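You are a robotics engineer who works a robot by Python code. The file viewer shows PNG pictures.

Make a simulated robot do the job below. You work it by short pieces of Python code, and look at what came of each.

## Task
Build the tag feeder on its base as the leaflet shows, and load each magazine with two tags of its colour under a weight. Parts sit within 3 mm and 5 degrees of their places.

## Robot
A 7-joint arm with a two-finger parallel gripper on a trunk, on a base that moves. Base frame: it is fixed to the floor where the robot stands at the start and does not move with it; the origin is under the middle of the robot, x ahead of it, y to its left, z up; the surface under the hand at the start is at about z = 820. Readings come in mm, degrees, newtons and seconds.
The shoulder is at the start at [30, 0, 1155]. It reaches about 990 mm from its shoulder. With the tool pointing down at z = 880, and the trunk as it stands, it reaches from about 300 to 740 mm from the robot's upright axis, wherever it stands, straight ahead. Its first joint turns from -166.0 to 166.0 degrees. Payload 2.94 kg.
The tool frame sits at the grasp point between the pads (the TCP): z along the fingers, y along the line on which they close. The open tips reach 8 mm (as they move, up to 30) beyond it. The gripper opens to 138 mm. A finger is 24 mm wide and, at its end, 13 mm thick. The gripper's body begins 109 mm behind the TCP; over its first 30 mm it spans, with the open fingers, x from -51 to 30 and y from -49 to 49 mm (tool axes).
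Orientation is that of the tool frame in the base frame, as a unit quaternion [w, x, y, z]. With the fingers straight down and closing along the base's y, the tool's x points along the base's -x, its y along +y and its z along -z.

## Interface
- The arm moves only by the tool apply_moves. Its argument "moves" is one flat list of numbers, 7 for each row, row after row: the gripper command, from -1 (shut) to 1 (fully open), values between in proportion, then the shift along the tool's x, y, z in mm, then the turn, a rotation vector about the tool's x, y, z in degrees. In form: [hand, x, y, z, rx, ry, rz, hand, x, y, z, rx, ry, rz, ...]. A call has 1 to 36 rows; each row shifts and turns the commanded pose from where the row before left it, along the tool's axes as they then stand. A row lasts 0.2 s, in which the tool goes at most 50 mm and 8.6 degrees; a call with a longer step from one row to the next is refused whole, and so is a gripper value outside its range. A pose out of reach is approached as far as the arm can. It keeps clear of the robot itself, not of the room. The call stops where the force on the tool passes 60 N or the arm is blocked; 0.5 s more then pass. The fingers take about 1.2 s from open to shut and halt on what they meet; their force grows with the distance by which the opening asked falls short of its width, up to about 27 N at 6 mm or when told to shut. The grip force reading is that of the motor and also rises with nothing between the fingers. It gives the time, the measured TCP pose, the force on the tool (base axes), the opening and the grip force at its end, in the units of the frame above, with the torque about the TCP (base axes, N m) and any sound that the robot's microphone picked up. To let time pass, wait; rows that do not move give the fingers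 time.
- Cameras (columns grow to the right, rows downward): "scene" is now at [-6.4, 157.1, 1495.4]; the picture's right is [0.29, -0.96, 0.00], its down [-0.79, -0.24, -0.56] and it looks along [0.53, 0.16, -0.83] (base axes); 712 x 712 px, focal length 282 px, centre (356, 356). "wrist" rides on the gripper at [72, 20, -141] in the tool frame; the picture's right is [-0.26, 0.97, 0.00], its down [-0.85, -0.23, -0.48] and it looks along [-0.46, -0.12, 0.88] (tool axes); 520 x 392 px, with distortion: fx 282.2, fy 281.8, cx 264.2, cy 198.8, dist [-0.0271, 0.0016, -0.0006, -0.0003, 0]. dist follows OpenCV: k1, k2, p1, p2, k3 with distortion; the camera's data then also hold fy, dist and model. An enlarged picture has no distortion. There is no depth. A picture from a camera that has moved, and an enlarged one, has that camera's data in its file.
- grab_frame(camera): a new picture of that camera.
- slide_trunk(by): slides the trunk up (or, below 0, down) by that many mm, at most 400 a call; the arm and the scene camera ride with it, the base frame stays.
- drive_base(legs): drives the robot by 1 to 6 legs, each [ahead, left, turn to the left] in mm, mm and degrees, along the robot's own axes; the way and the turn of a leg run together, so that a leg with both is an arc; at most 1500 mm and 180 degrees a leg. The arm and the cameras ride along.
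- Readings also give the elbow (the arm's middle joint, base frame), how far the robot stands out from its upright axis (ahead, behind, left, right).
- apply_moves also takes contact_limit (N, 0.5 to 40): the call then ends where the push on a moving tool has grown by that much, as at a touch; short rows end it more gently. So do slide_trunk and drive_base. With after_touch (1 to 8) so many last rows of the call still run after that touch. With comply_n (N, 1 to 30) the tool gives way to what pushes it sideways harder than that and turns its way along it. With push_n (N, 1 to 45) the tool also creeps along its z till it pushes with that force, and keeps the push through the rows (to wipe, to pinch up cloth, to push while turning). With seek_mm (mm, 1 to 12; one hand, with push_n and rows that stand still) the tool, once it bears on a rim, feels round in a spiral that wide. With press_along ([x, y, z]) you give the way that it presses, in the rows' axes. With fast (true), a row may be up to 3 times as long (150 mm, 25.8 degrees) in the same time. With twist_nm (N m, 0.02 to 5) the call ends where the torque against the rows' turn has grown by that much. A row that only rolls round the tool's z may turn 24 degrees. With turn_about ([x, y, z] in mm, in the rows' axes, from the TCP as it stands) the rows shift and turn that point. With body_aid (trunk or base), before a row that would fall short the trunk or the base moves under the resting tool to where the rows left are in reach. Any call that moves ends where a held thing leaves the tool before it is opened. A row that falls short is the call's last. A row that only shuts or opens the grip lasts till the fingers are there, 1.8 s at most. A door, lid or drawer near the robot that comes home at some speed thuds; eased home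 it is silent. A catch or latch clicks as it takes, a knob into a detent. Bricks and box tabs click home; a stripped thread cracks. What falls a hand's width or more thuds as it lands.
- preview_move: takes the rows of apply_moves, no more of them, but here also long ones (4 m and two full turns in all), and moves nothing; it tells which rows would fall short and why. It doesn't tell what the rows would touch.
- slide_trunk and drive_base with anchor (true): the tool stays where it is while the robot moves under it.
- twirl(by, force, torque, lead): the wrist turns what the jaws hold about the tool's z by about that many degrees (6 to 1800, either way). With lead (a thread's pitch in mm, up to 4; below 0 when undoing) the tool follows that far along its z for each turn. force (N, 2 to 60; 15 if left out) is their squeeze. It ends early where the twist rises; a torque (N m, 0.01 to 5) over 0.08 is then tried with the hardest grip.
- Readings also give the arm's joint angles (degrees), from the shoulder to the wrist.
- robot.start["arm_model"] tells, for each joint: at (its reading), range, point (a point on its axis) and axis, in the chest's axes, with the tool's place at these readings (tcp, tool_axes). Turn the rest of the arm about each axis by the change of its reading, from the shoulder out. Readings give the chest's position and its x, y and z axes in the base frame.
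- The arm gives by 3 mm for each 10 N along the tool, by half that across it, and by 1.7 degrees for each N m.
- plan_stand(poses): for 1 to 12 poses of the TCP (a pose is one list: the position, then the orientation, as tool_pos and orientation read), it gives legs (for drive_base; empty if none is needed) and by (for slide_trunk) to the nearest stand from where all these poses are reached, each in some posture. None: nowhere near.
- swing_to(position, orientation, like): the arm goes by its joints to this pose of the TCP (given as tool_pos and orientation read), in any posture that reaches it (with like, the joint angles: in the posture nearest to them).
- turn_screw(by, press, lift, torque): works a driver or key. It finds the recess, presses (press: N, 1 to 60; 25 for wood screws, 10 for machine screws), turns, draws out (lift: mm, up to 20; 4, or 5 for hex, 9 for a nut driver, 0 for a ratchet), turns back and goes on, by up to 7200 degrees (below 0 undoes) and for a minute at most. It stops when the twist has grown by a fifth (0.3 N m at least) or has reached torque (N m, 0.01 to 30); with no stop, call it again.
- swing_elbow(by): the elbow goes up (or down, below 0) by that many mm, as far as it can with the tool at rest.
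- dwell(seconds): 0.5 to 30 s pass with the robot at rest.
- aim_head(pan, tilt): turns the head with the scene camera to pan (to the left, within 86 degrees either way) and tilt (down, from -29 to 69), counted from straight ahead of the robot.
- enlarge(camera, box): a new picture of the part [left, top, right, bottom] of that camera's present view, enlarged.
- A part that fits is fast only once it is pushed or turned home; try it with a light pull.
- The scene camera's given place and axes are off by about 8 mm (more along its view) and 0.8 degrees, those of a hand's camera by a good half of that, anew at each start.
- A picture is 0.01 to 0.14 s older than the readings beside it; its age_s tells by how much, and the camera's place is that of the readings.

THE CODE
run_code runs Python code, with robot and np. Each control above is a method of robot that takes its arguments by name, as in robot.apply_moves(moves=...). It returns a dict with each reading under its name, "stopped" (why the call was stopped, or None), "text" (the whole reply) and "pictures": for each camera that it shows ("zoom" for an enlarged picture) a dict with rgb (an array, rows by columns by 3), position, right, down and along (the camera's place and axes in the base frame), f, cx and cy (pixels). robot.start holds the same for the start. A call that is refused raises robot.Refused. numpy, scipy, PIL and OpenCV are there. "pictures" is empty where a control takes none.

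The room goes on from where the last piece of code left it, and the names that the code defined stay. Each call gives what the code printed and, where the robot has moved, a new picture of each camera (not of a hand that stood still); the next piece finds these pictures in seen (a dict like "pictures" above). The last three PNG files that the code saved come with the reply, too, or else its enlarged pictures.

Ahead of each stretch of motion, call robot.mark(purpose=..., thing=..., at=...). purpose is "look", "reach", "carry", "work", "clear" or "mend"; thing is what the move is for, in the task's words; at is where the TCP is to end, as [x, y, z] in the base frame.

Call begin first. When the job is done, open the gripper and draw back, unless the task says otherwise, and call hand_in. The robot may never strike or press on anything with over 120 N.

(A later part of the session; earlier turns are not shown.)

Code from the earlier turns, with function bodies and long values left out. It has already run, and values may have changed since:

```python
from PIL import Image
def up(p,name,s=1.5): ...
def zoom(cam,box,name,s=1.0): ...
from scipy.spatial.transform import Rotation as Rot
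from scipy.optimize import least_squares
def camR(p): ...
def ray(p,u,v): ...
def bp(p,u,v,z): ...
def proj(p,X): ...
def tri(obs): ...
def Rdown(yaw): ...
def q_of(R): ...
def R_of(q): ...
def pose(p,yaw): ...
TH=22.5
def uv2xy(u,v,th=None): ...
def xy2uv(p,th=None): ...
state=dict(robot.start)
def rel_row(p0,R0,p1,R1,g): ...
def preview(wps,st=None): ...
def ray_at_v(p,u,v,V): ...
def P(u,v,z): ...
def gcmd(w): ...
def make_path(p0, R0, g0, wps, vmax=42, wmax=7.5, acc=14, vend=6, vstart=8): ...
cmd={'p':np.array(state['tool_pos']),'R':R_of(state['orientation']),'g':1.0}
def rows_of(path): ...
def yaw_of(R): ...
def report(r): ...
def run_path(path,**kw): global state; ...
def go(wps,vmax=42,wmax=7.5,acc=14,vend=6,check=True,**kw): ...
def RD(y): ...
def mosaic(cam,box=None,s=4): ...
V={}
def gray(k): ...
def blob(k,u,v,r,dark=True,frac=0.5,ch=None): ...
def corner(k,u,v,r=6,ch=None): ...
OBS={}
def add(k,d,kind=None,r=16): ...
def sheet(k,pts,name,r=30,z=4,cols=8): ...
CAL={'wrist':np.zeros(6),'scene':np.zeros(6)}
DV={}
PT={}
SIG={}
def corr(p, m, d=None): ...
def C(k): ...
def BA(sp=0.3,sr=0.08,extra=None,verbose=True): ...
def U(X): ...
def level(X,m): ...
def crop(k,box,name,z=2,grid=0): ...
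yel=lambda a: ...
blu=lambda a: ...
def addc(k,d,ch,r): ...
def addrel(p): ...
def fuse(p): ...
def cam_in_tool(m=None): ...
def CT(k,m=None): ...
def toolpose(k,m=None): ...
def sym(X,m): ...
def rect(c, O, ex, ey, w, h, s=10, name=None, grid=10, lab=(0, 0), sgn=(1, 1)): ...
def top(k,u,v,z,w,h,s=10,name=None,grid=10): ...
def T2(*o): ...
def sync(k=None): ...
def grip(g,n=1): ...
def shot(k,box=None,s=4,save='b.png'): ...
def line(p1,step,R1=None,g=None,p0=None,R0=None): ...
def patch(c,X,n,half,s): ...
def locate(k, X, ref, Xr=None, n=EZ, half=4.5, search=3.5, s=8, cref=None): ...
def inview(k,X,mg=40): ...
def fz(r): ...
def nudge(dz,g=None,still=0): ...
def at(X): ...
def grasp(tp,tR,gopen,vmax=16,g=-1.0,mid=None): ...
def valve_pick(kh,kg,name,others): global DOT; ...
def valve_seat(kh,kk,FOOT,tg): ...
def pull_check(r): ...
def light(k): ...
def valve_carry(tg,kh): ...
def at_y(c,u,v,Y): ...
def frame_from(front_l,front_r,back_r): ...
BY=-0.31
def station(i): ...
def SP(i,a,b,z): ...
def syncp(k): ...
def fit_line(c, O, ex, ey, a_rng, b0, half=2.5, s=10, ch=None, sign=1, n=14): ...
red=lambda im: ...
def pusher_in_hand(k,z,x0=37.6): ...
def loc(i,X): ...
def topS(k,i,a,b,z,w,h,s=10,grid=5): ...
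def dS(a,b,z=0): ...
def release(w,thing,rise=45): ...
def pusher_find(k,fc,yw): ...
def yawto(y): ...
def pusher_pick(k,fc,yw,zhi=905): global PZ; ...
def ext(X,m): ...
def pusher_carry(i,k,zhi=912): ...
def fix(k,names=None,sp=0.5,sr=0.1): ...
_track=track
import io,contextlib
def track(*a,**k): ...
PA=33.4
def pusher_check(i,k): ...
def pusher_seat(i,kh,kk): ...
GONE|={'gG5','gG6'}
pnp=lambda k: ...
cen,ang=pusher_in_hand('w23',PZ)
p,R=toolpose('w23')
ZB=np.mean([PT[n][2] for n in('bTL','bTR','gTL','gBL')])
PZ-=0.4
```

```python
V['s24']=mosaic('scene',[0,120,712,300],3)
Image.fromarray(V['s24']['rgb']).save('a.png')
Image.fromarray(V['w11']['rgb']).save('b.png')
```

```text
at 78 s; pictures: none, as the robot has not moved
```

View /workdir/runs/start0/a.png

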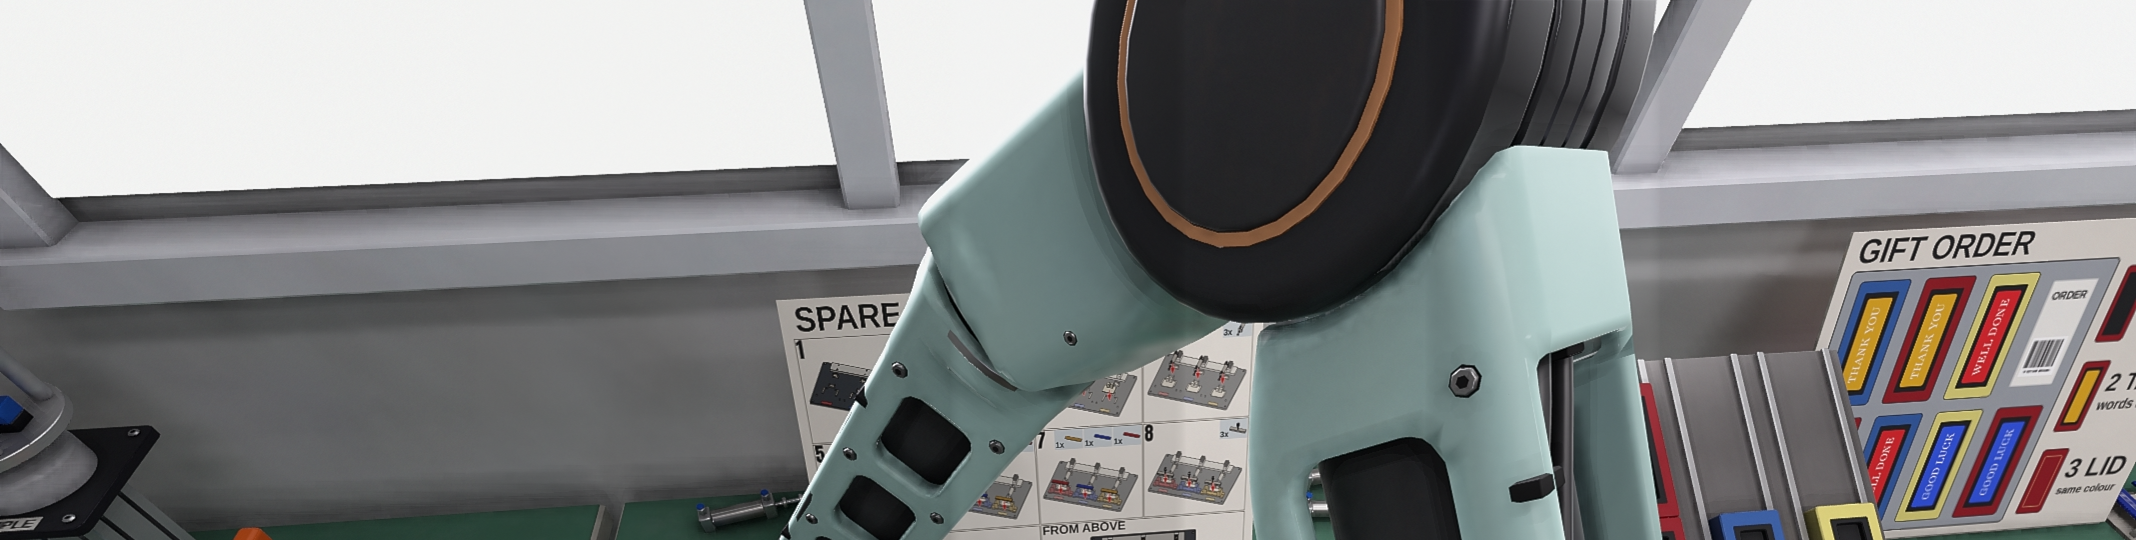

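View /workdir/runs/start0/b.png

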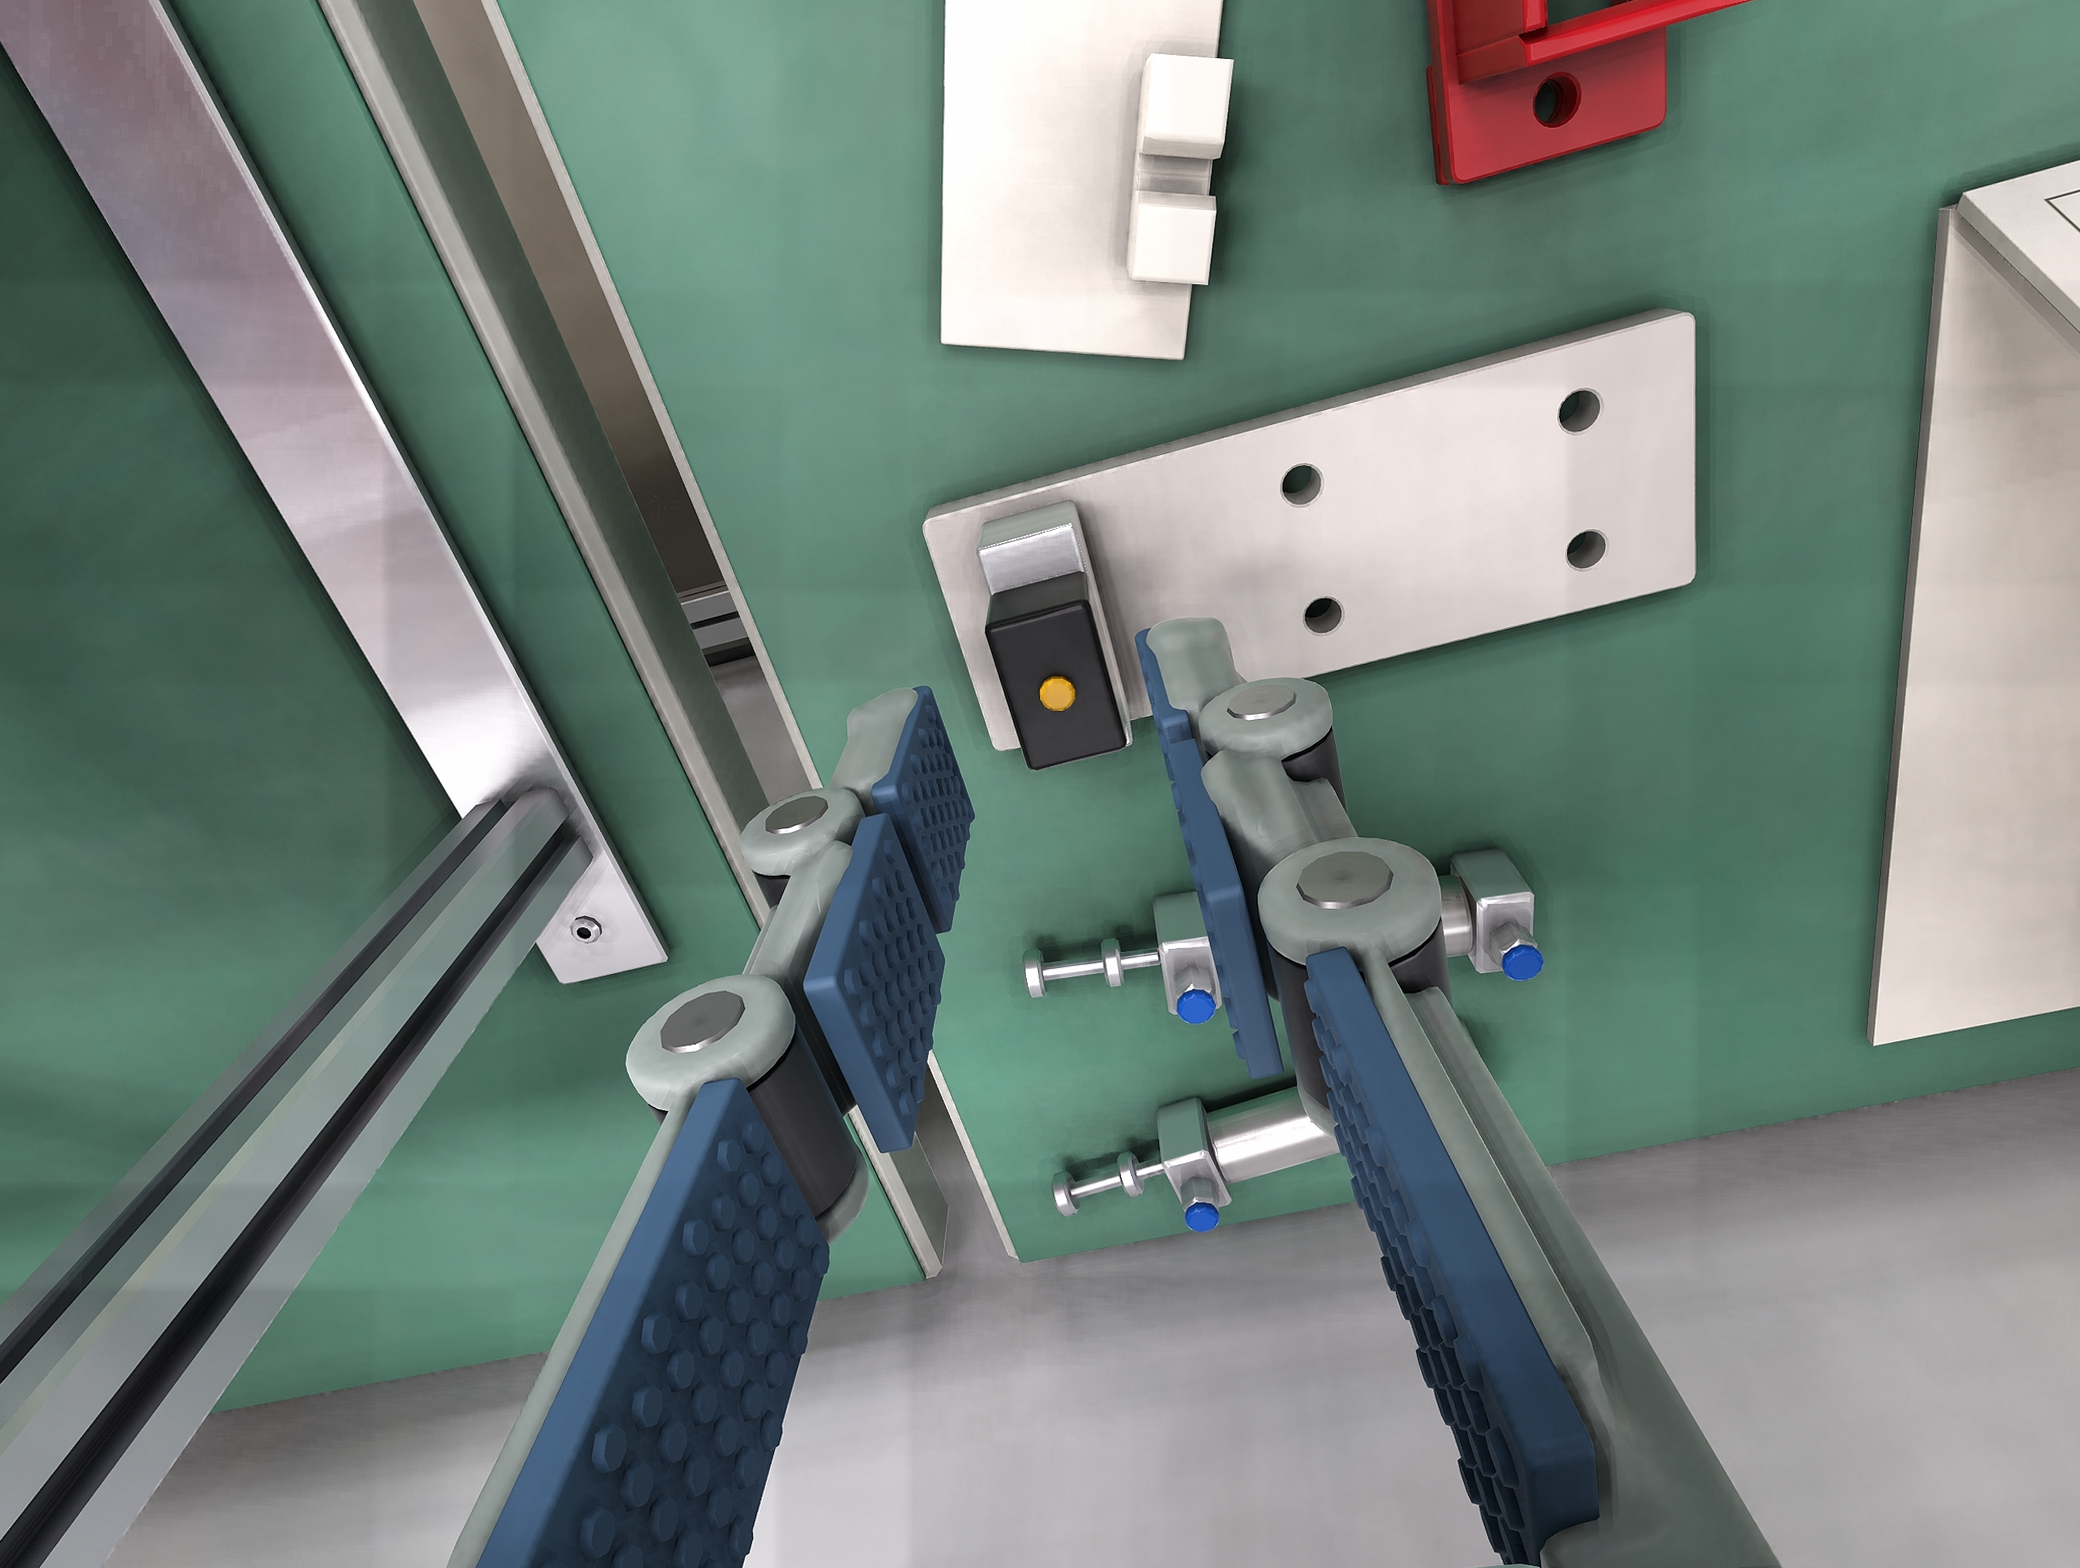

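```python
for a in[(700,590),(712,648),(728,660)]:
    print(a,[U(bp(C('w11'),*a,z)) for z in(0,100,150)])
def at_u(c,u,v,uu):
    o,d=ray(c,u,v);X=o+d*(uu-xy2uv(o)[0])/xy2uv(d)[0];return U(X)
for n,a in{'sill low':(700,275),'sill top front':(700,231),'sill back':(700,190),'glass':(700,171),'mullion L':(846,208),'mullion R':(898,207),'m2L':(1612,173),'m2R':(1658,171)}.items():
    print(n,[at_u(C('s24'),*a,uu)[1:] for uu in(800,830,860,900)])
crop('w11',[640,540,820,760],'z1.png',4)
print('rack post',U(bp(C('w11'),560,795,833)),U(bp(C('w11'),592,858,833)),'leaflet foot',U(bp(C('w11'),1872,1044,831)),U(bp(C('w11'),1940,208,831)))
print('left cyl',U(bp(C('s0'),380,232,858.4)),U(bp(C('s0'),508,204,858.4)),U(PT['cLf']),'leaflet left foot',U(bp(C('w0'),1625,1382,831)),U(bp(C('w4'),1452,889,834)))
print('leaflet top',T2('s2',852,66.5,'w2',1600,1110) if 0 else '')
```

```text
(700, 590) [array([ 803.62, -667.9 ,    0.  ]), array([ 781.06, -627.98,  100.  ]), array([ 769.78, -608.02,  150.  ])]
(712, 648) [array([ 861.31, -680.71,    0.  ]), array([ 833.24, -639.57,  100.  ]), array([ 819.21, -619.  ,  150.  ])]
(728, 660) [array([ 877.18, -670.56,    0.  ]), array([ 847.59, -630.39,  100.  ]), array([ 832.8, -610.3,  150. ])]
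sill low [array([ 381.46, 1097.46]), array([ 390.89, 1081.09]), array([ 400.31, 1064.72]), array([ 412.88, 1042.89])]
sill top front [array([ 368.78, 1133.75]), array([ 377.69, 1118.85]), array([ 386.6 , 1103.95]), array([ 398.48, 1084.09])]
sill back [array([ 357.86, 1165.01]), array([ 366.33, 1151.37]), array([ 374.8 , 1137.74]), array([ 386.09, 1119.57])]
glass [array([ 353.07, 1178.73]), array([ 361.34, 1165.65]), array([ 369.61, 1152.58]), array([ 380.64, 1135.15])]
mullion L [array([ 247.49, 1146.02]), array([ 251.47, 1131.61]), array([ 255.46, 1117.21]), array([ 260.77, 1098.01])]
mullion R [array([ 205.37, 1144.77]), array([ 207.65, 1130.32]), array([ 209.92, 1115.87]), array([ 212.95, 1096.6 ])]
m2L [array([-414.05, 1143.4 ]), array([-436.92, 1128.89]), array([-459.8 , 1114.38]), array([-490.3 , 1095.04])]
m2R [array([-456.63, 1143.15]), array([-481.24, 1128.63]), array([-505.84, 1114.11]), array([-538.65, 1094.75])]
rack post [ 649.91 -383.18  833.  ] [ 666.25 -383.74  833.  ] leaflet foot [ 800.72 -104.34  831.  ] [ 610.14 -104.93  831.  ]
left cyl [780.52 462.18 858.4 ] [795.3  395.92 858.4 ] [795.02 395.58 858.56] leaflet left foot [803.97 314.81 831.  ] [610.13 315.98 834.  ]
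leaflet top
at 78 s; pictures: z1.png
```

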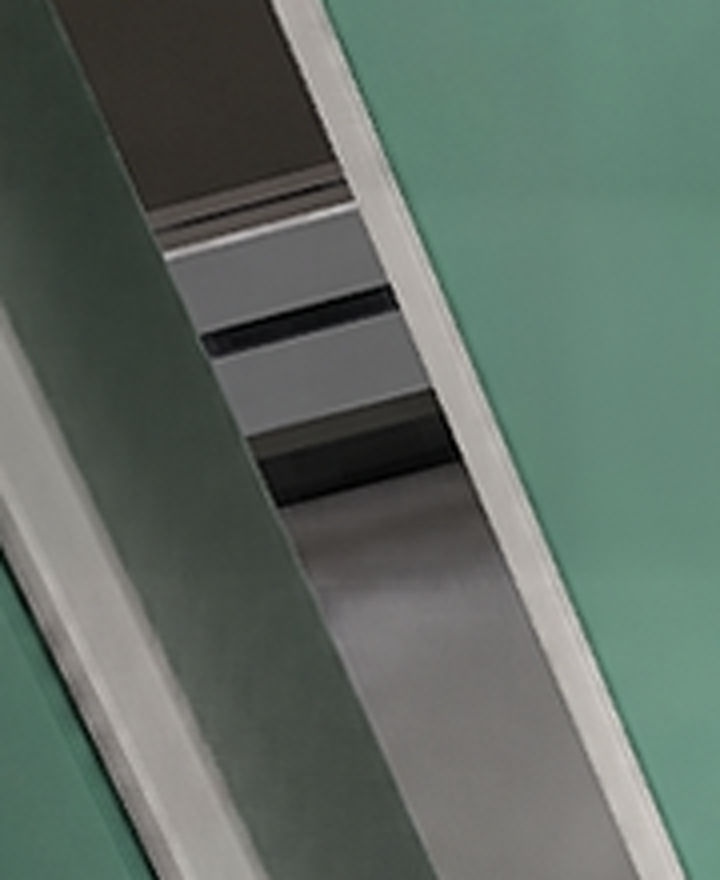

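```python
def RT(h,t):
    # heading h, leaned by t about the tool's x (t>0: the tip goes toward the tool's -y)
    return RD(h)*Rot.from_euler('x',t,degrees=True)
print(U(RT(96.9,13).apply([0,0,100])))
def fake(p,R,su,sv,sh):
    # the pose as it would lie for the robot standing at (su,sv) with heading sh, in the present frame
    Q=Rot.from_euler('z',-sh,degrees=True);o=np.r_[uv2xy(su,sv),0]
    return Q.apply(p-o)+[1,1.1,0],Q*R
CY={'L':(P(785.2,440.7,838.5),102.4),'1':(P(780.4,-239.7,838.5),96.9),'2':(P(725.8,-227.7,838.5),84.3)}
for su,sv in((88,98),(80,98)):
  for n,(c,h) in CY.items():
    R=RT(h,13);g=c-R.apply([0,0,15])
    w=[(P(380,250,935),RD(0)),(P(560,c[1]*0+U(c)[1],950),RT(h,13)),(g-R.apply([0,0,45]),R),(g,R),(g+dS(-20,0,45),R),(P(600,U(c)[1],940),R),(SP({'L':0,'2':1,'1':2}[n],110,0,930),RT(0,13)),(SP({'L':0,'2':1,'1':2}[n],110,0,870),RT(0,13))]
    print(su,sv,n,preview([fake(p,R_,su,sv,22.5) for p,R_ in w]))
V['s24a']=mosaic('scene',[200,130,319,249],6)
Image.fromarray(V['s24a']['rgb']).save('z1.png')
```

```text
[ 22.33   2.7  -97.44]
88 98 L every row is in reach
88 98 1 every row is in reach
88 98 2 every row is in reach
80 98 L every row is in reach
80 98 1 every row is in reach
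80 98 2 every row is in reach
at 78 s; pictures: scene, wrist, z1.png
```

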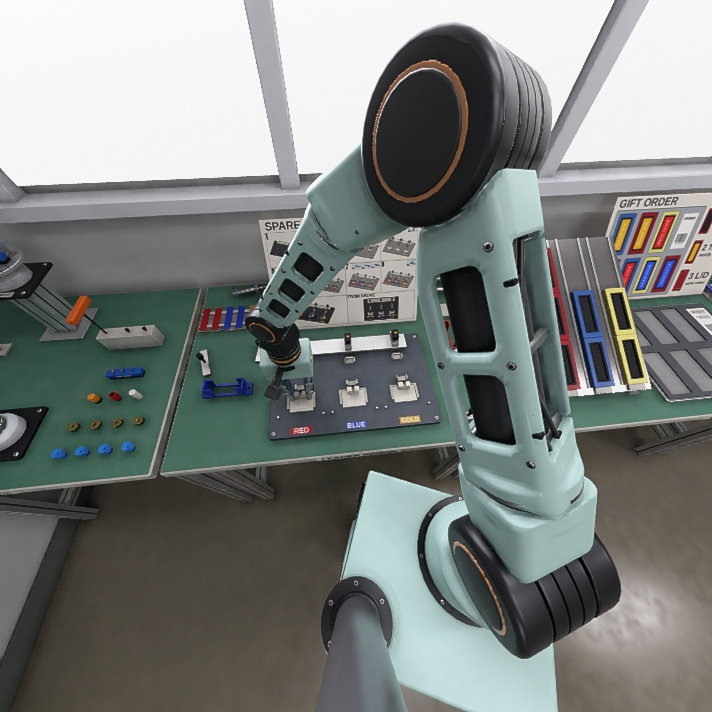

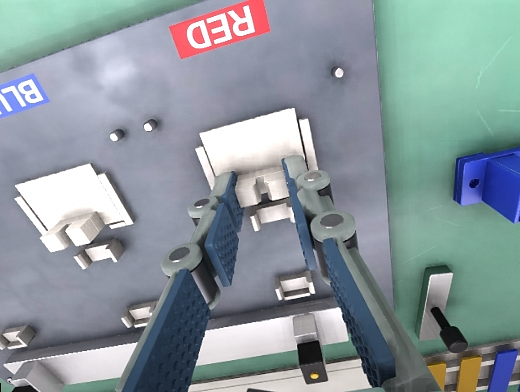

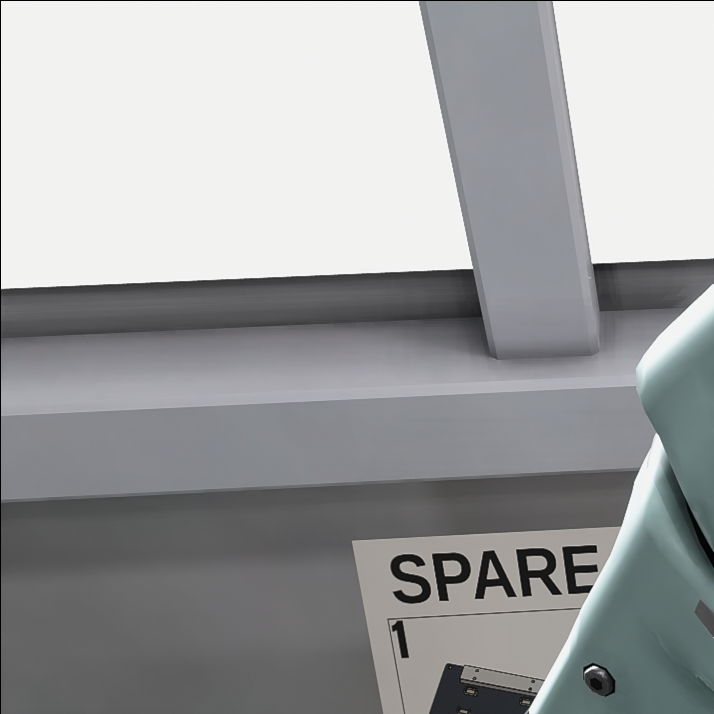

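```python
GONE|={'gR5','gR6'}
release(42,'pusher',70)
c=U(cmd['p'])
go([(P(c[0],c[1],940),cmd['R'],gcmd(36))],vend=10)
def leg_to(su,sv,sh):
    x,y,h=state['robot x, y, heading'];d=uv2xy(su,sv)-[x,y];dh=sh-h;t=np.radians(dh)
    a=np.radians(h)+t/2;k=np.sinc(t/2/np.pi)
    return [float((d[0]*np.cos(a)+d[1]*np.sin(a))/k),float((-d[0]*np.sin(a)+d[1]*np.cos(a))/k),float(dh)]
lg=leg_to(85,98,22.3);print(lg)
robot.mark(purpose='reach',thing='cylinder',at=at(CY['L'][0]+[0,0,15]))
r=robot.drive_base(legs=[lg]);state=r;print(r['text']);print(xy2uv(r['robot x, y, heading'][:2]))
V['s25']=mosaic('scene',[200,130,620,470],4)
Image.fromarray(V['s25']['rgb']).save('a.png')
```

```text
t 79.0 uvz [382.57 250.46 867.3 ] yaw -0.35 err [-0.1  0.  -0.1] [0. 0. 0.] F [0.3, 0.6, 0.9] T [-0.01, -0.01, 0.03] w 42.2 gf 0.1 stop None
   joints [-36.3, 39.1, 27.5, 114.9, -32.2, 33.4, 63.9] elbow [222.5, 161.8, 1416.3] chest [-1.3, 0.0, 1154.1] {'mean force': [-0.13, 0.1, 0.0], "joints allow a turn about the tool's z of": [180.0, -260.0]}
tmp tool [382.12 249.57 867.85] yaw -0.42
t 80.7 uvz [381.99 249.84 939.7 ] yaw -0.35 err [-0.23  0.2  -0.3 ] [ 0.02 -0.11  0.07] F [0.4, -0.7, 0.3] T [-0.05, 0.01, 0.01] w 36.2 gf 0.1 stop None
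   joints [-31.7, 30.6, 33.4, 114.3, -25.1, 41.9, 58.2] elbow [196.7, 123.7, 1449.6] chest [-1.3, 0.0, 1154.1] {"joints allow a turn about the tool's z of": [170.0, -260.0]}
[63.16103912646991, 112.69689318444705, 22.400000000000002]
time_s: 82.4
tool_pos: [130.8, 567.6, 940.3]
orientation: [0.003, -0.38, 0.925, 0.001]
ft_force: [0.4, -0.3, 0.0]
torque: [-0.03, 0.01, -0.02]
width: 36.2
grip_force: 0.1
joint angles: [-31.7, 30.6, 33.3, 114.3, -25.1, 42.0, 58.2]
elbow: [173.5, 313.4, 1451.5]
trunk travel left (down, up): [-376.0, 78.0]
robot x, y, heading: [40.4, 123.9, 22.6]
stands out: [310.0, 283.0, 432.0, 283.0]
chest position: [39.9, 121.9, 1156.6]
chest axes: [[0.9237, 0.3831, 0.0], [-0.3831, 0.9237, 0.0002], [0.0001, -0.0002, 1.0]]
head pan, tilt: [16.7, 56.1]
[84.74 99.01]
at 82 s; pictures: scene, wrist, a.png
```

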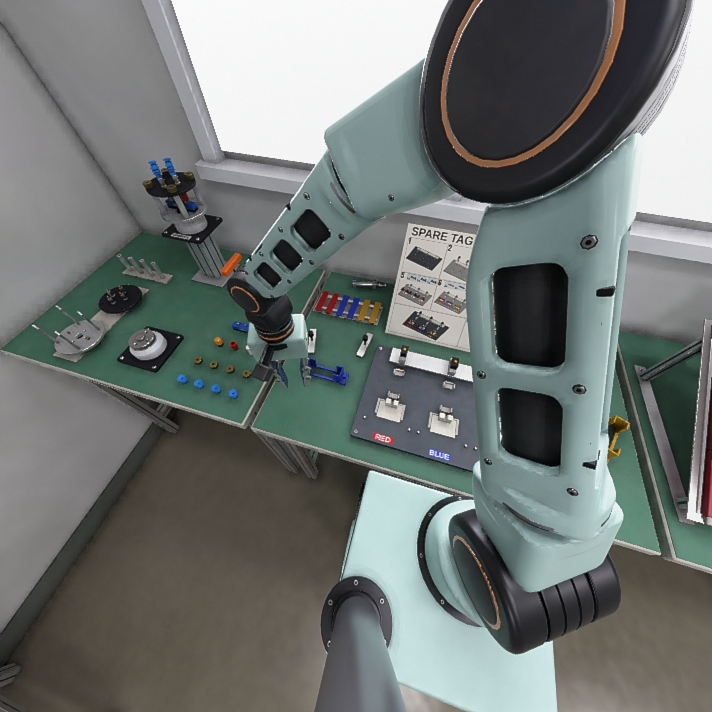

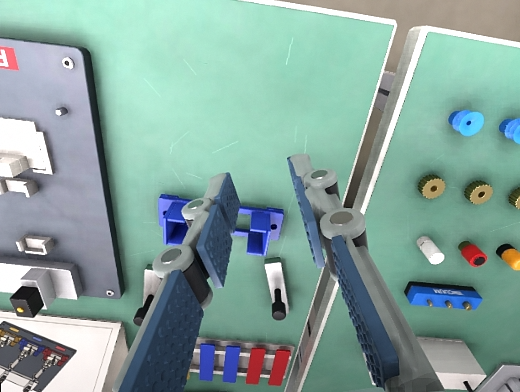

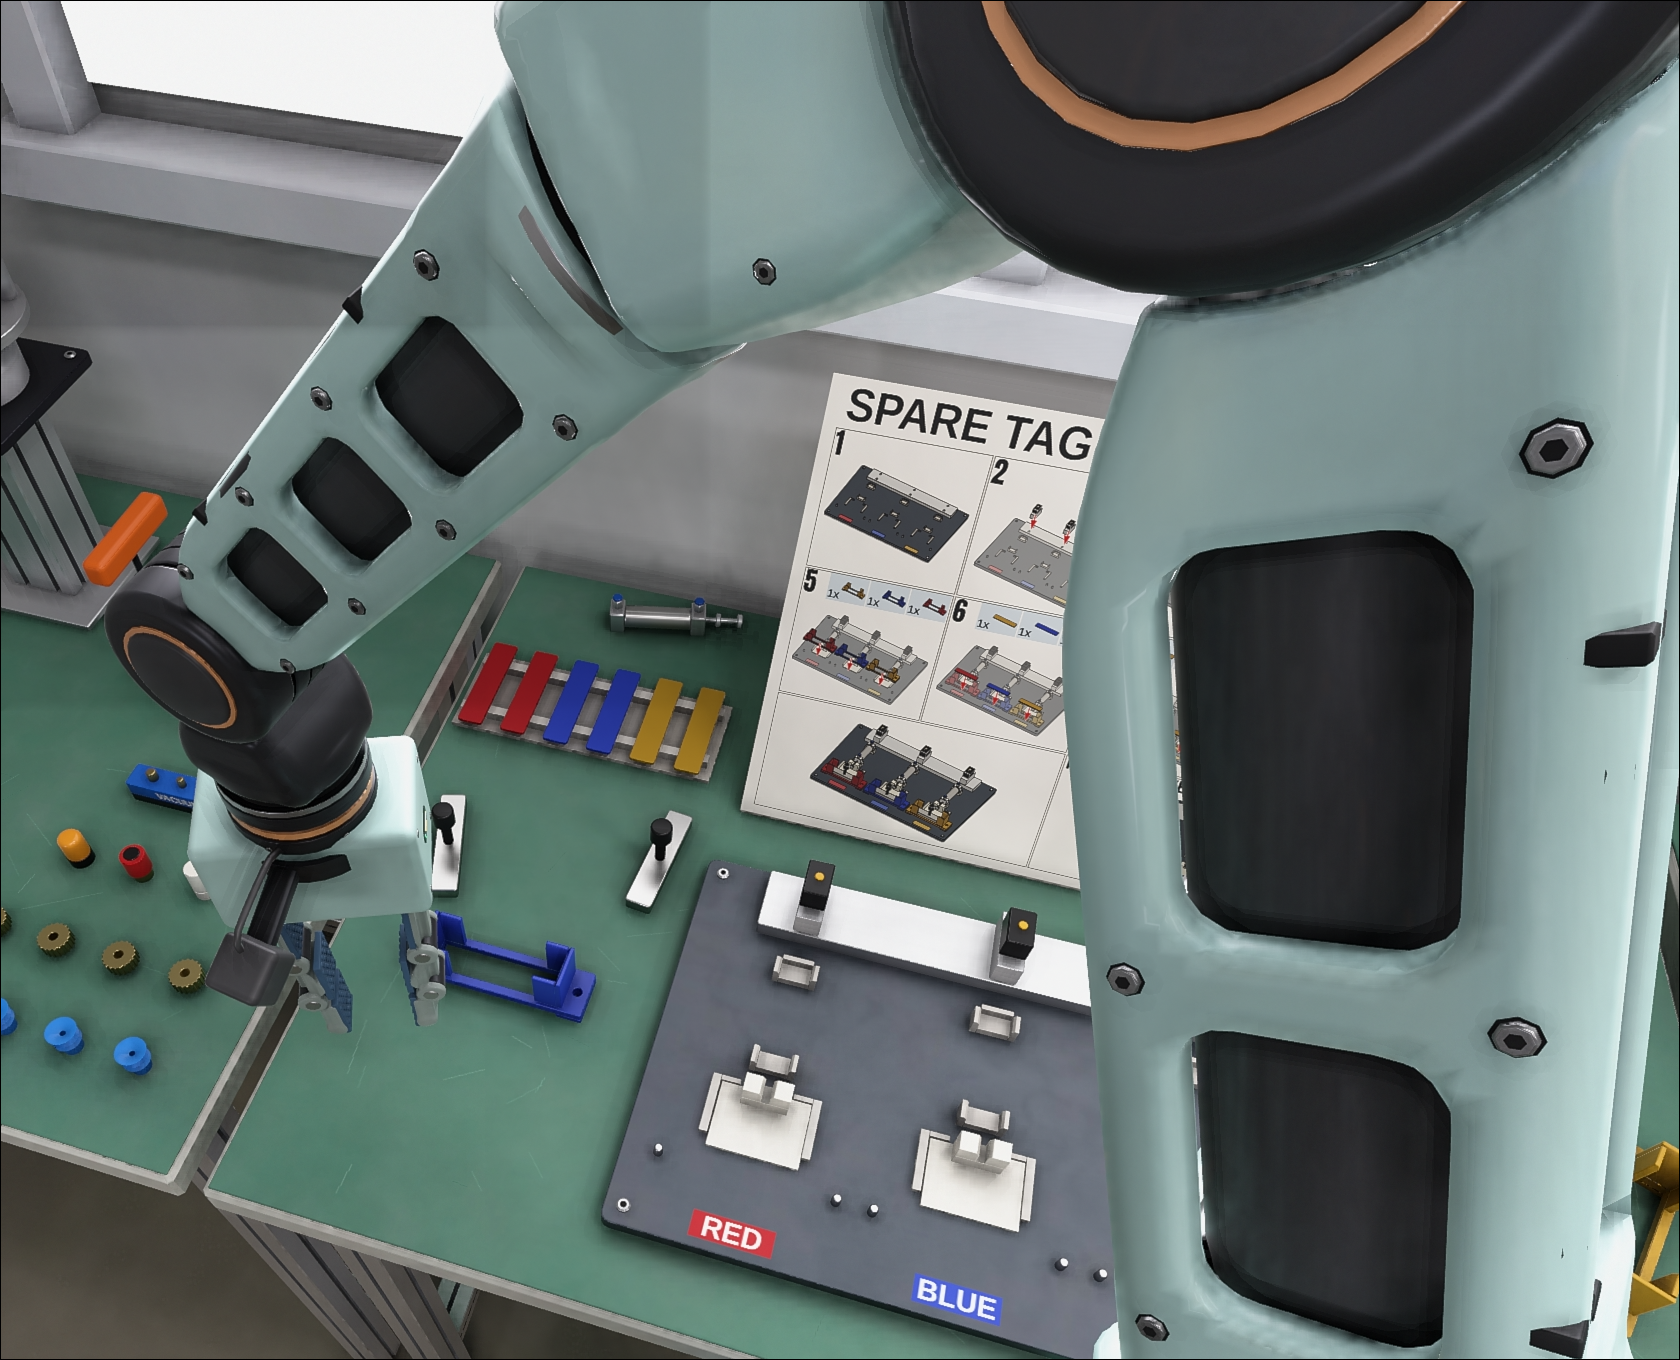

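```python
def fix2(k,search=6,sp=1.5,sr=0.25):
    track(k,None,thr=0.87,search=search);fix(k,None,sp,sr)
fix2('s25')
shot('w25',save='b.png');fix2('w25')
print('mullion',T2('s24a',596,354.5,'s25',1040,284.5),'frame',T2('s24',54,246,'s25',74,134),'leaflet corner',T2('s24a',352,540,'s25',834,373))
print('cyl',T2('s0',380,232,'s25',617,598.5),T2('s0',508,204,'s25',699,602))
crop('s25',[940,230,1120,360],'z1.png',4)
```

```text
s25 n 24 DV [-0.17 -0.03  0.32 -0.04 -0.   -0.02] err mean 0.38 max 1.6
w25 tool [338.63 474.85 940.49] yaw 22.14 tilt [0.22 0.23]
w25 n 5 DV [ 1.02  0.18 -0.16 -0.05 -0.02  0.01] err mean 0.71 max 1.1
w25 tool [339.62 474.51 940.32] yaw 22.15 tilt [0.29 0.07]
mullion (array([ 809.77,  206.12, 1140.14]), [0.25, 0.25]) frame (array([ 802.44,  853.53, 1146.08]), [0.15, 0.15]) leaflet corner (array([ 758.24,  314.78, 1095.37]), [0.37, 0.37])
cyl (array([779.73, 462.08, 858.39]), [0.54, 0.54]) (array([793.8 , 395.55, 859.24]), [0.35, 0.35])
at 82 s; pictures: z1.png
```

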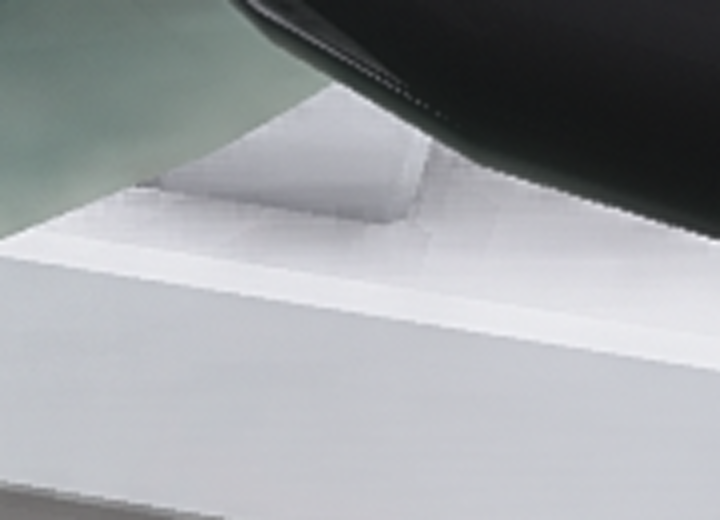

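```python
def in_tool_x(ks,kw,u,v,x):
    p,R=toolpose(kw);o,d=ray(C(ks),u,v);o=R.inv().apply(o-p);d=R.inv().apply(d);return o+d*(x-o[0])/d[0]
for n,a in{'top FL':(1012,180),'top FR':(1250,185),'low FL':(978,328),'low FR':(1200,312)}.items(): print(n,in_tool_x('s2','w2',*a,30))
for n,a in{'top BL':(975,116),'low BL':(943,262),'ring L':(1030,135),'ring R':(1216,130),'link L':(1056,40),'link R':(1268,20)}.items(): print(n,in_tool_x('s2','w2',*a,-51 if 'B' in n else 0))
for n,a in{'cam L':(1064,335),'cam R':(1160,287),'cam low':(1120,360),'cam top':(1100,265)}.items(): print(n,in_tool_x('s2','w2',*a,80))
for n,a in{'disc c':(182,677),'disc L':(106,625),'disc low':(232,742),'wrist R':(370,700),'wrist top':(320,650)}.items(): print(n,[in_tool_x('s25','w25',*a,x) for x in (0,40)])
print(state['joint angles'])
def cylrect(k,c,h,z,w=62,hh=18,s=12,grid=5):
    R=RD(h);return rect(C(k),np.r_[c[:2],z],R.apply([1,0,0]),R.apply([0,1,0]),w,hh,s,None,grid,(0,0))
c2=(PT['c2b']+PT['c2f'])/2;d=xy2uv(PT['c2b']-PT['c2f']);h2=np.degrees(np.arctan2(d[1],d[0]));print(U(c2),h2,np.hypot(*d))
cc=c2+RD(h2).apply([15,0,0])
Image.fromarray(np.vstack([cylrect('w7',cc,h2,838.4),cylrect('w15',cc,h2,838.4),cylrect('w11',cc,h2,848.4),cylrect('w15',cc,h2,848.4)])).save('z1.png')
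```

```text
top FL [  30.     50.51 -189.99]
top FR [  30.    -43.57 -181.83]
low FL [  30.     46.03 -125.83]
low FR [  30.    -45.56 -126.29]
top BL [ -51.     34.81 -165.88]
low BL [-51.    31.21 -98.59]
ring L [   0.     34.07 -188.38]
ring R [   0.    -39.89 -185.82]
link L [   0.     35.17 -224.61]
link R [   0.    -42.96 -227.58]
cam L [  80.     37.02 -159.24]
cam R [  80.      7.16 -177.22]
cam low [  80.     11.34 -146.21]
cam top [  80.     32.98 -188.03]
disc c [array([   0.  ,   28.19, -253.36]), array([  40.  ,   11.66, -292.32])]
disc L [array([   0.  ,   45.84, -280.87]), array([  40.  ,   27.09, -316.36])]
disc low [array([   0.  ,   20.27, -215.86]), array([  40.  ,    4.74, -259.55])]
wrist R [array([   0.  ,  -38.16, -234.01]), array([  40.  ,  -46.32, -275.41])]
wrist top [array([   0.  ,  -24.83, -262.05]), array([  40.  ,  -34.67, -299.91])]
[-31.7, 30.6, 33.3, 114.3, -25.1, 42.0, 58.2]
[ 725.73 -227.73  858.29] 84.31829455935251 67.90725551687382
at 82 s; pictures: z1.png
```

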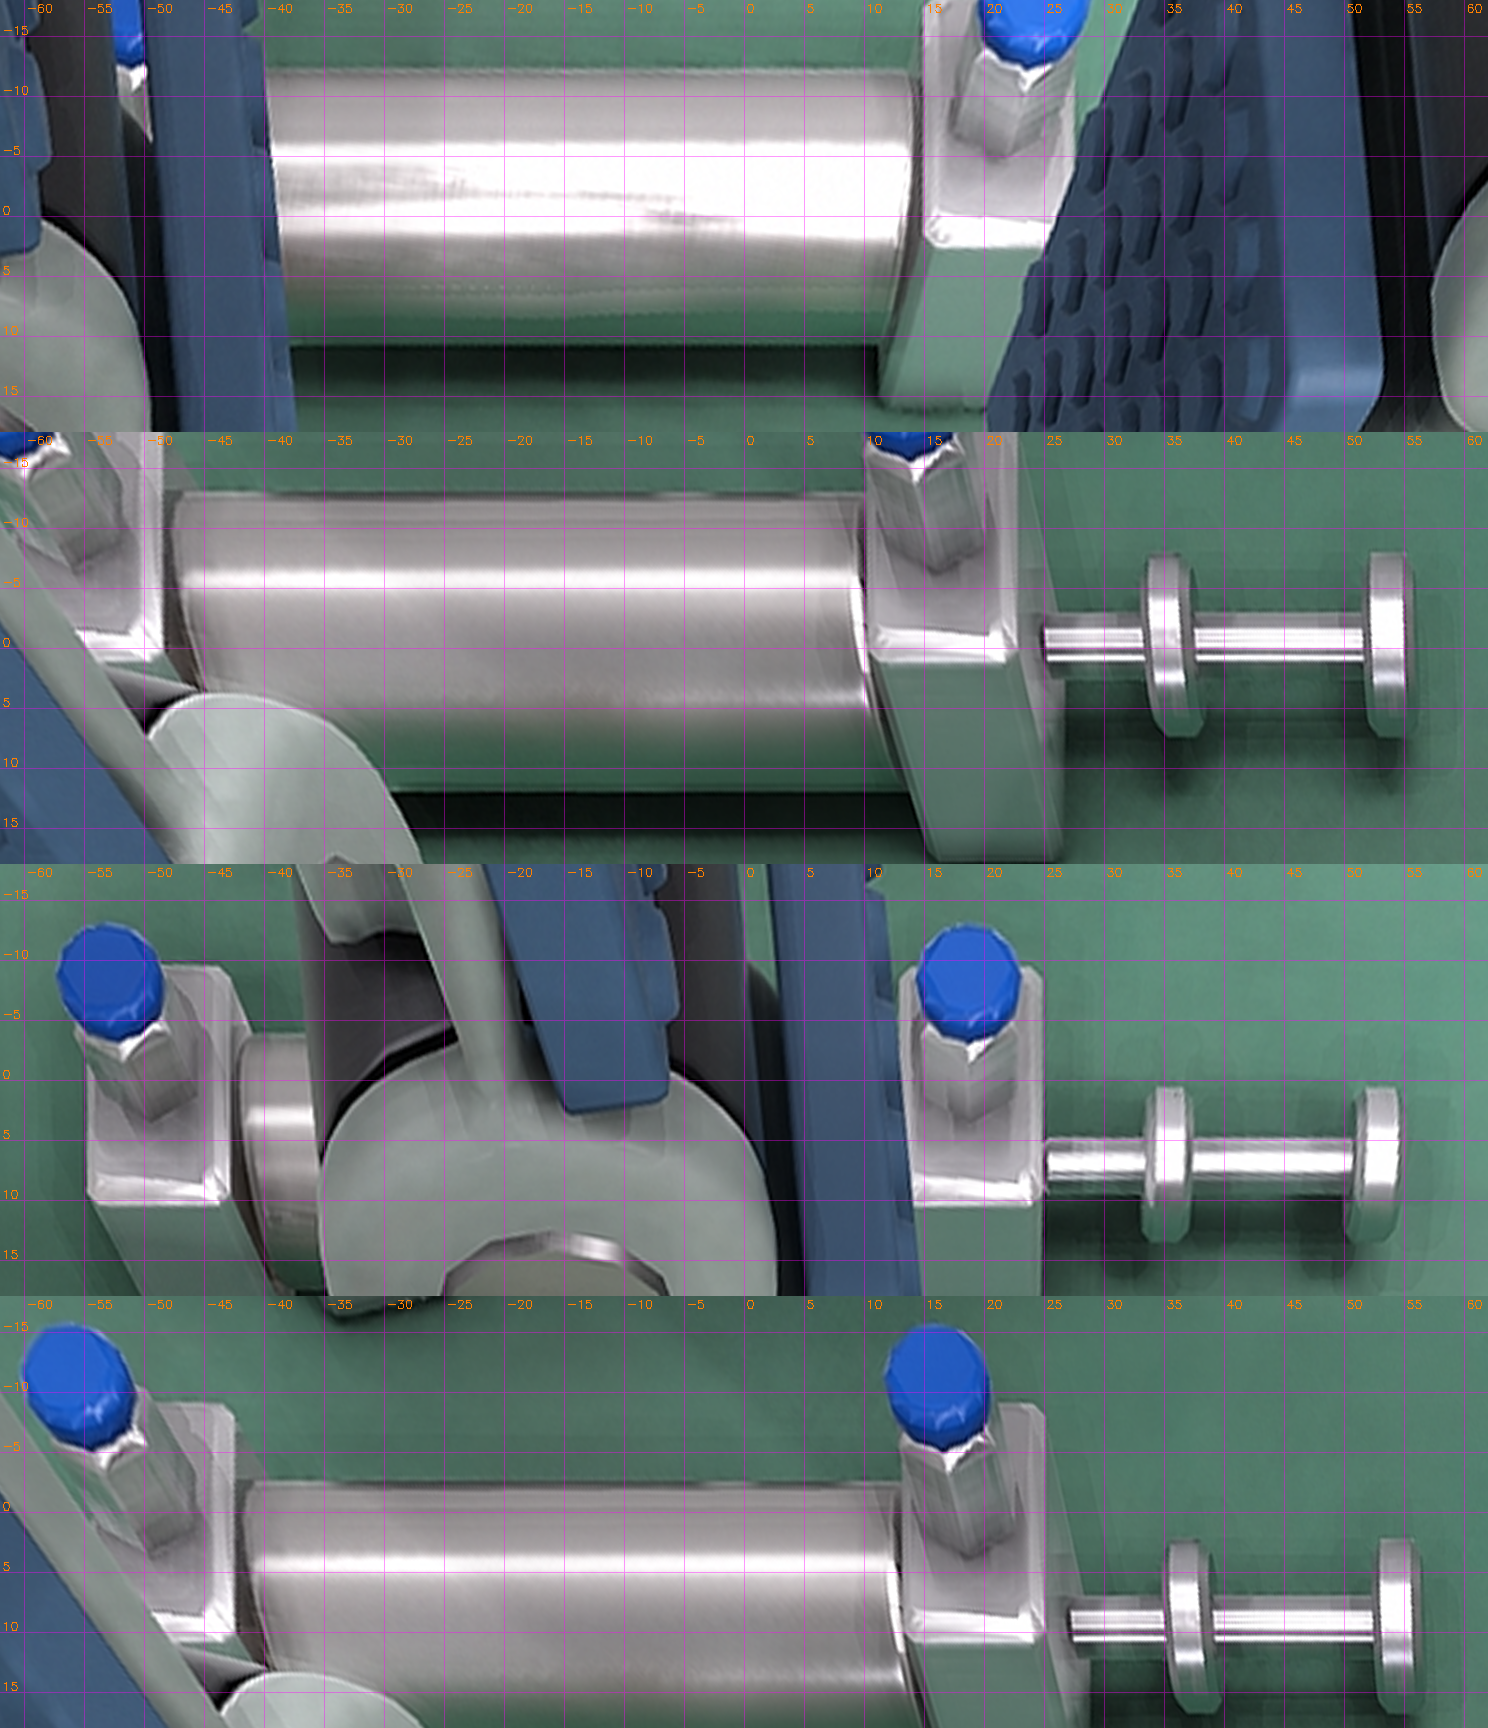

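View /workdir/runs/start0/z1.png

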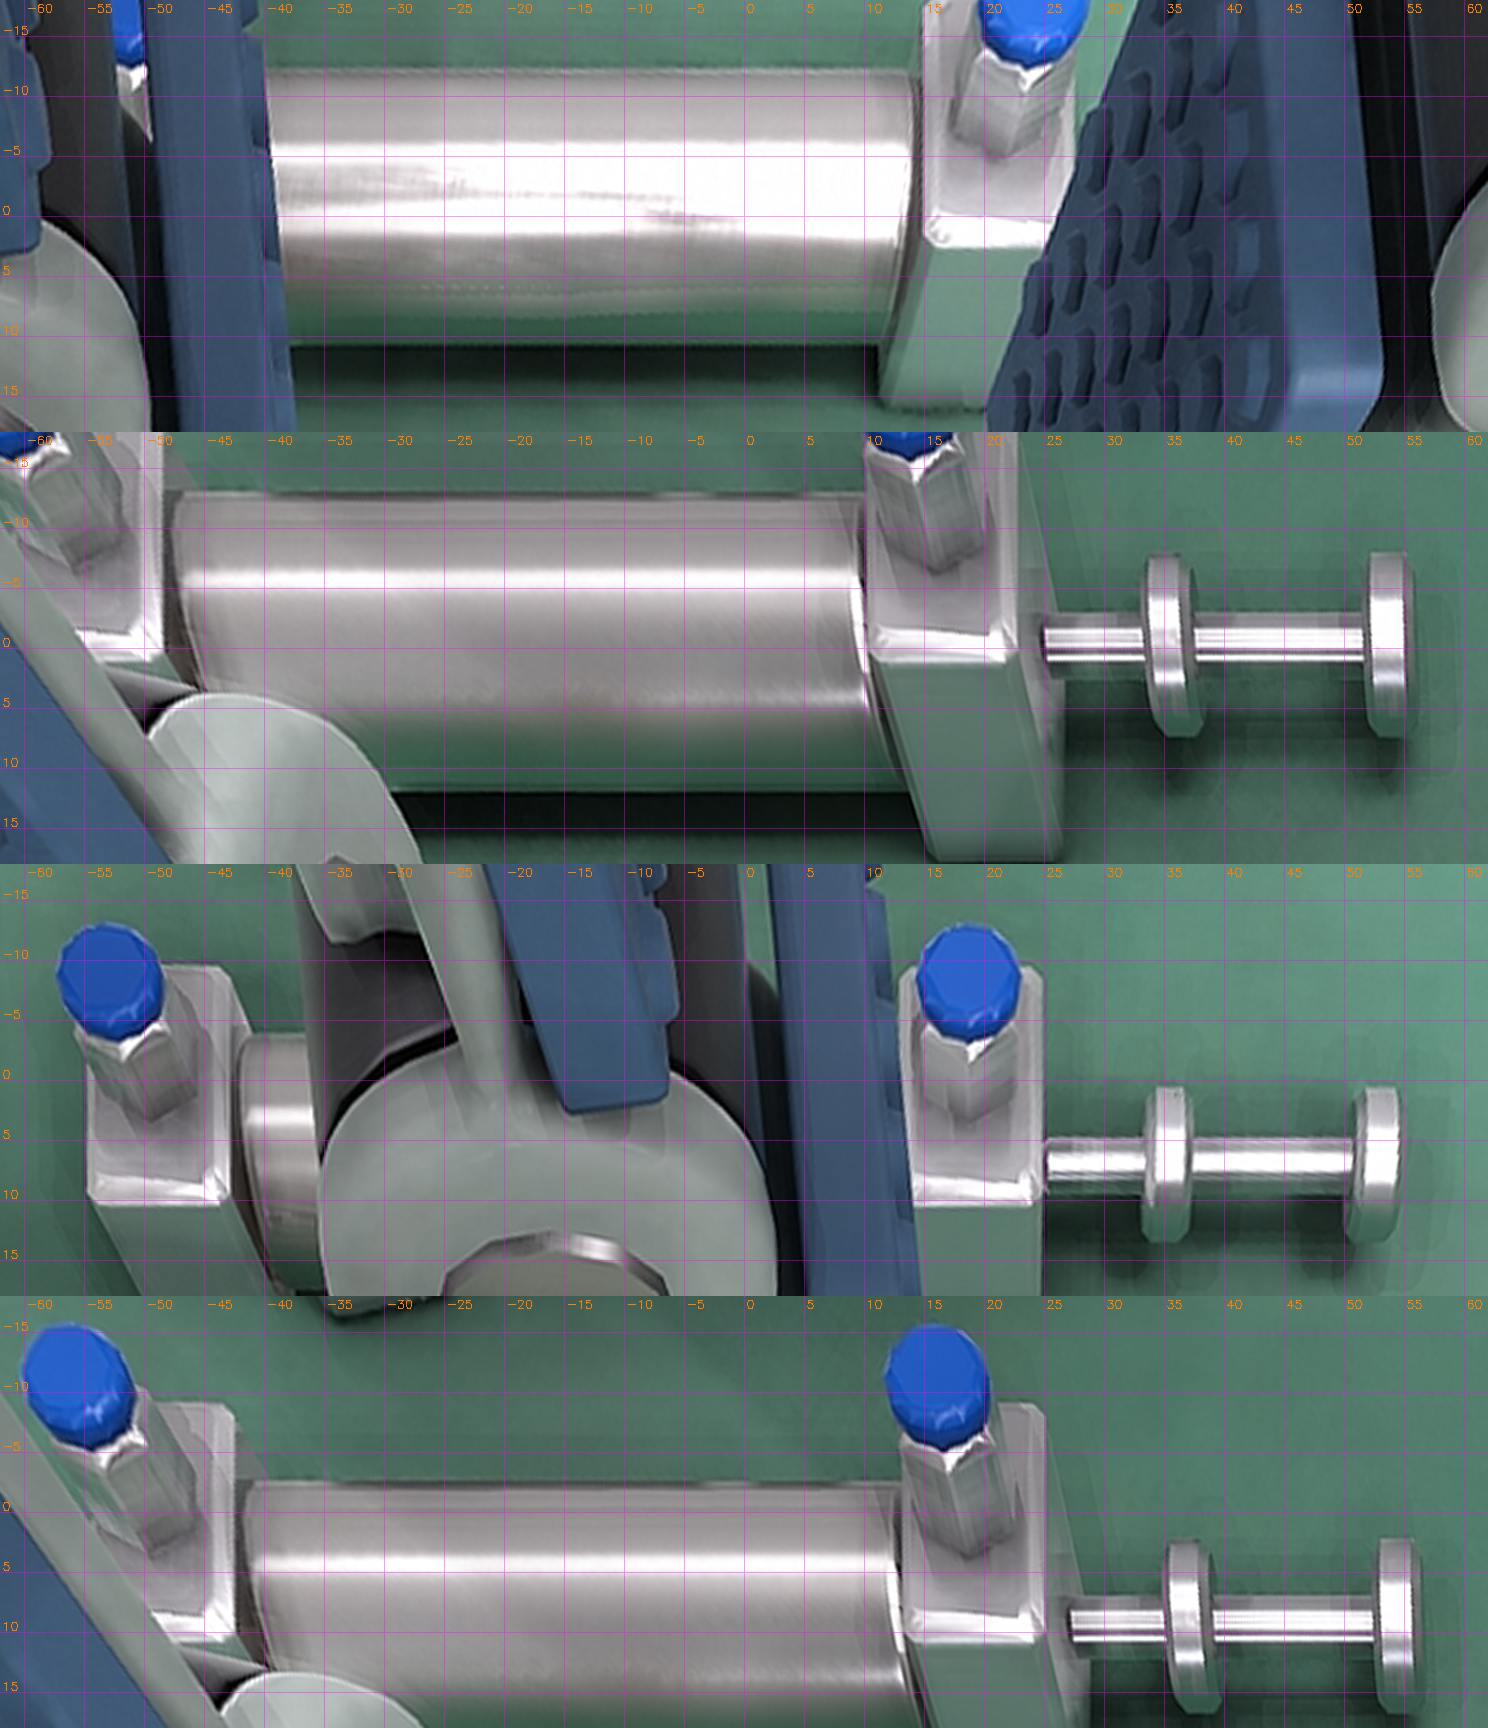

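```python
syncp('w25')
ZA=838.8;TIPD=15.0
hL=102.3;RL=RT(hL,14)
cL=P(787.7,428.9,ZA);gpt=cL+RD(hL).apply([-12,0,0]);G=gpt-RL.apply([0,0,TIPD]);H=G-RL.apply([0,0,32]);W1=H+P(-70,22,26)
print(U(G),U(H),U(W1))
robot.mark(purpose='reach',thing='cylinder',at=at(G))
r=go([(P(560,480,935),RT(hL-10,10),gcmd(30),80),(W1,RL,gcmd(28))])
shot('w26');fix2('w26')
V['s26']=mosaic('scene',[250,170,450,370],5);fix2('s26')
Image.fromarray(V['s26']['rgb']).save('a.png')
```

```text
[781.6  439.85 853.35] [774.03 438.2  884.4 ] [704.03 460.2  910.4 ]
t 86.1 uvz [704.17 461.13 910.8 ] yaw 102.0 err [-0.23  0.91  0.4 ] [ 0.11 -0.09 -0.3 ] F [0.7, -1.2, 0.6] T [0.0, 0.02, 0.01] w 28.4 gf 0.1 stop None
   joints [-13.5, 61.8, 39.2, 66.5, -49.7, 53.9, -42.4] elbow [322.7, 345.2, 1302.6] chest [39.9, 122.4, 1157.1] {"joints allow a turn about the tool's z of": [260.0, -130.0]}
w26 tool [704.65 461.54 910.57] yaw 101.98 tilt [11.47  7.98]
w26 tool [704.65 461.54 910.57] yaw 101.98 tilt [13.65  2.98]
s26 n 2 DV [-0.05 -0.09 -0.   -0.02  0.   -0.01] err mean 0.2 max 0.2
at 86 s; pictures: scene, wrist, a.png
```

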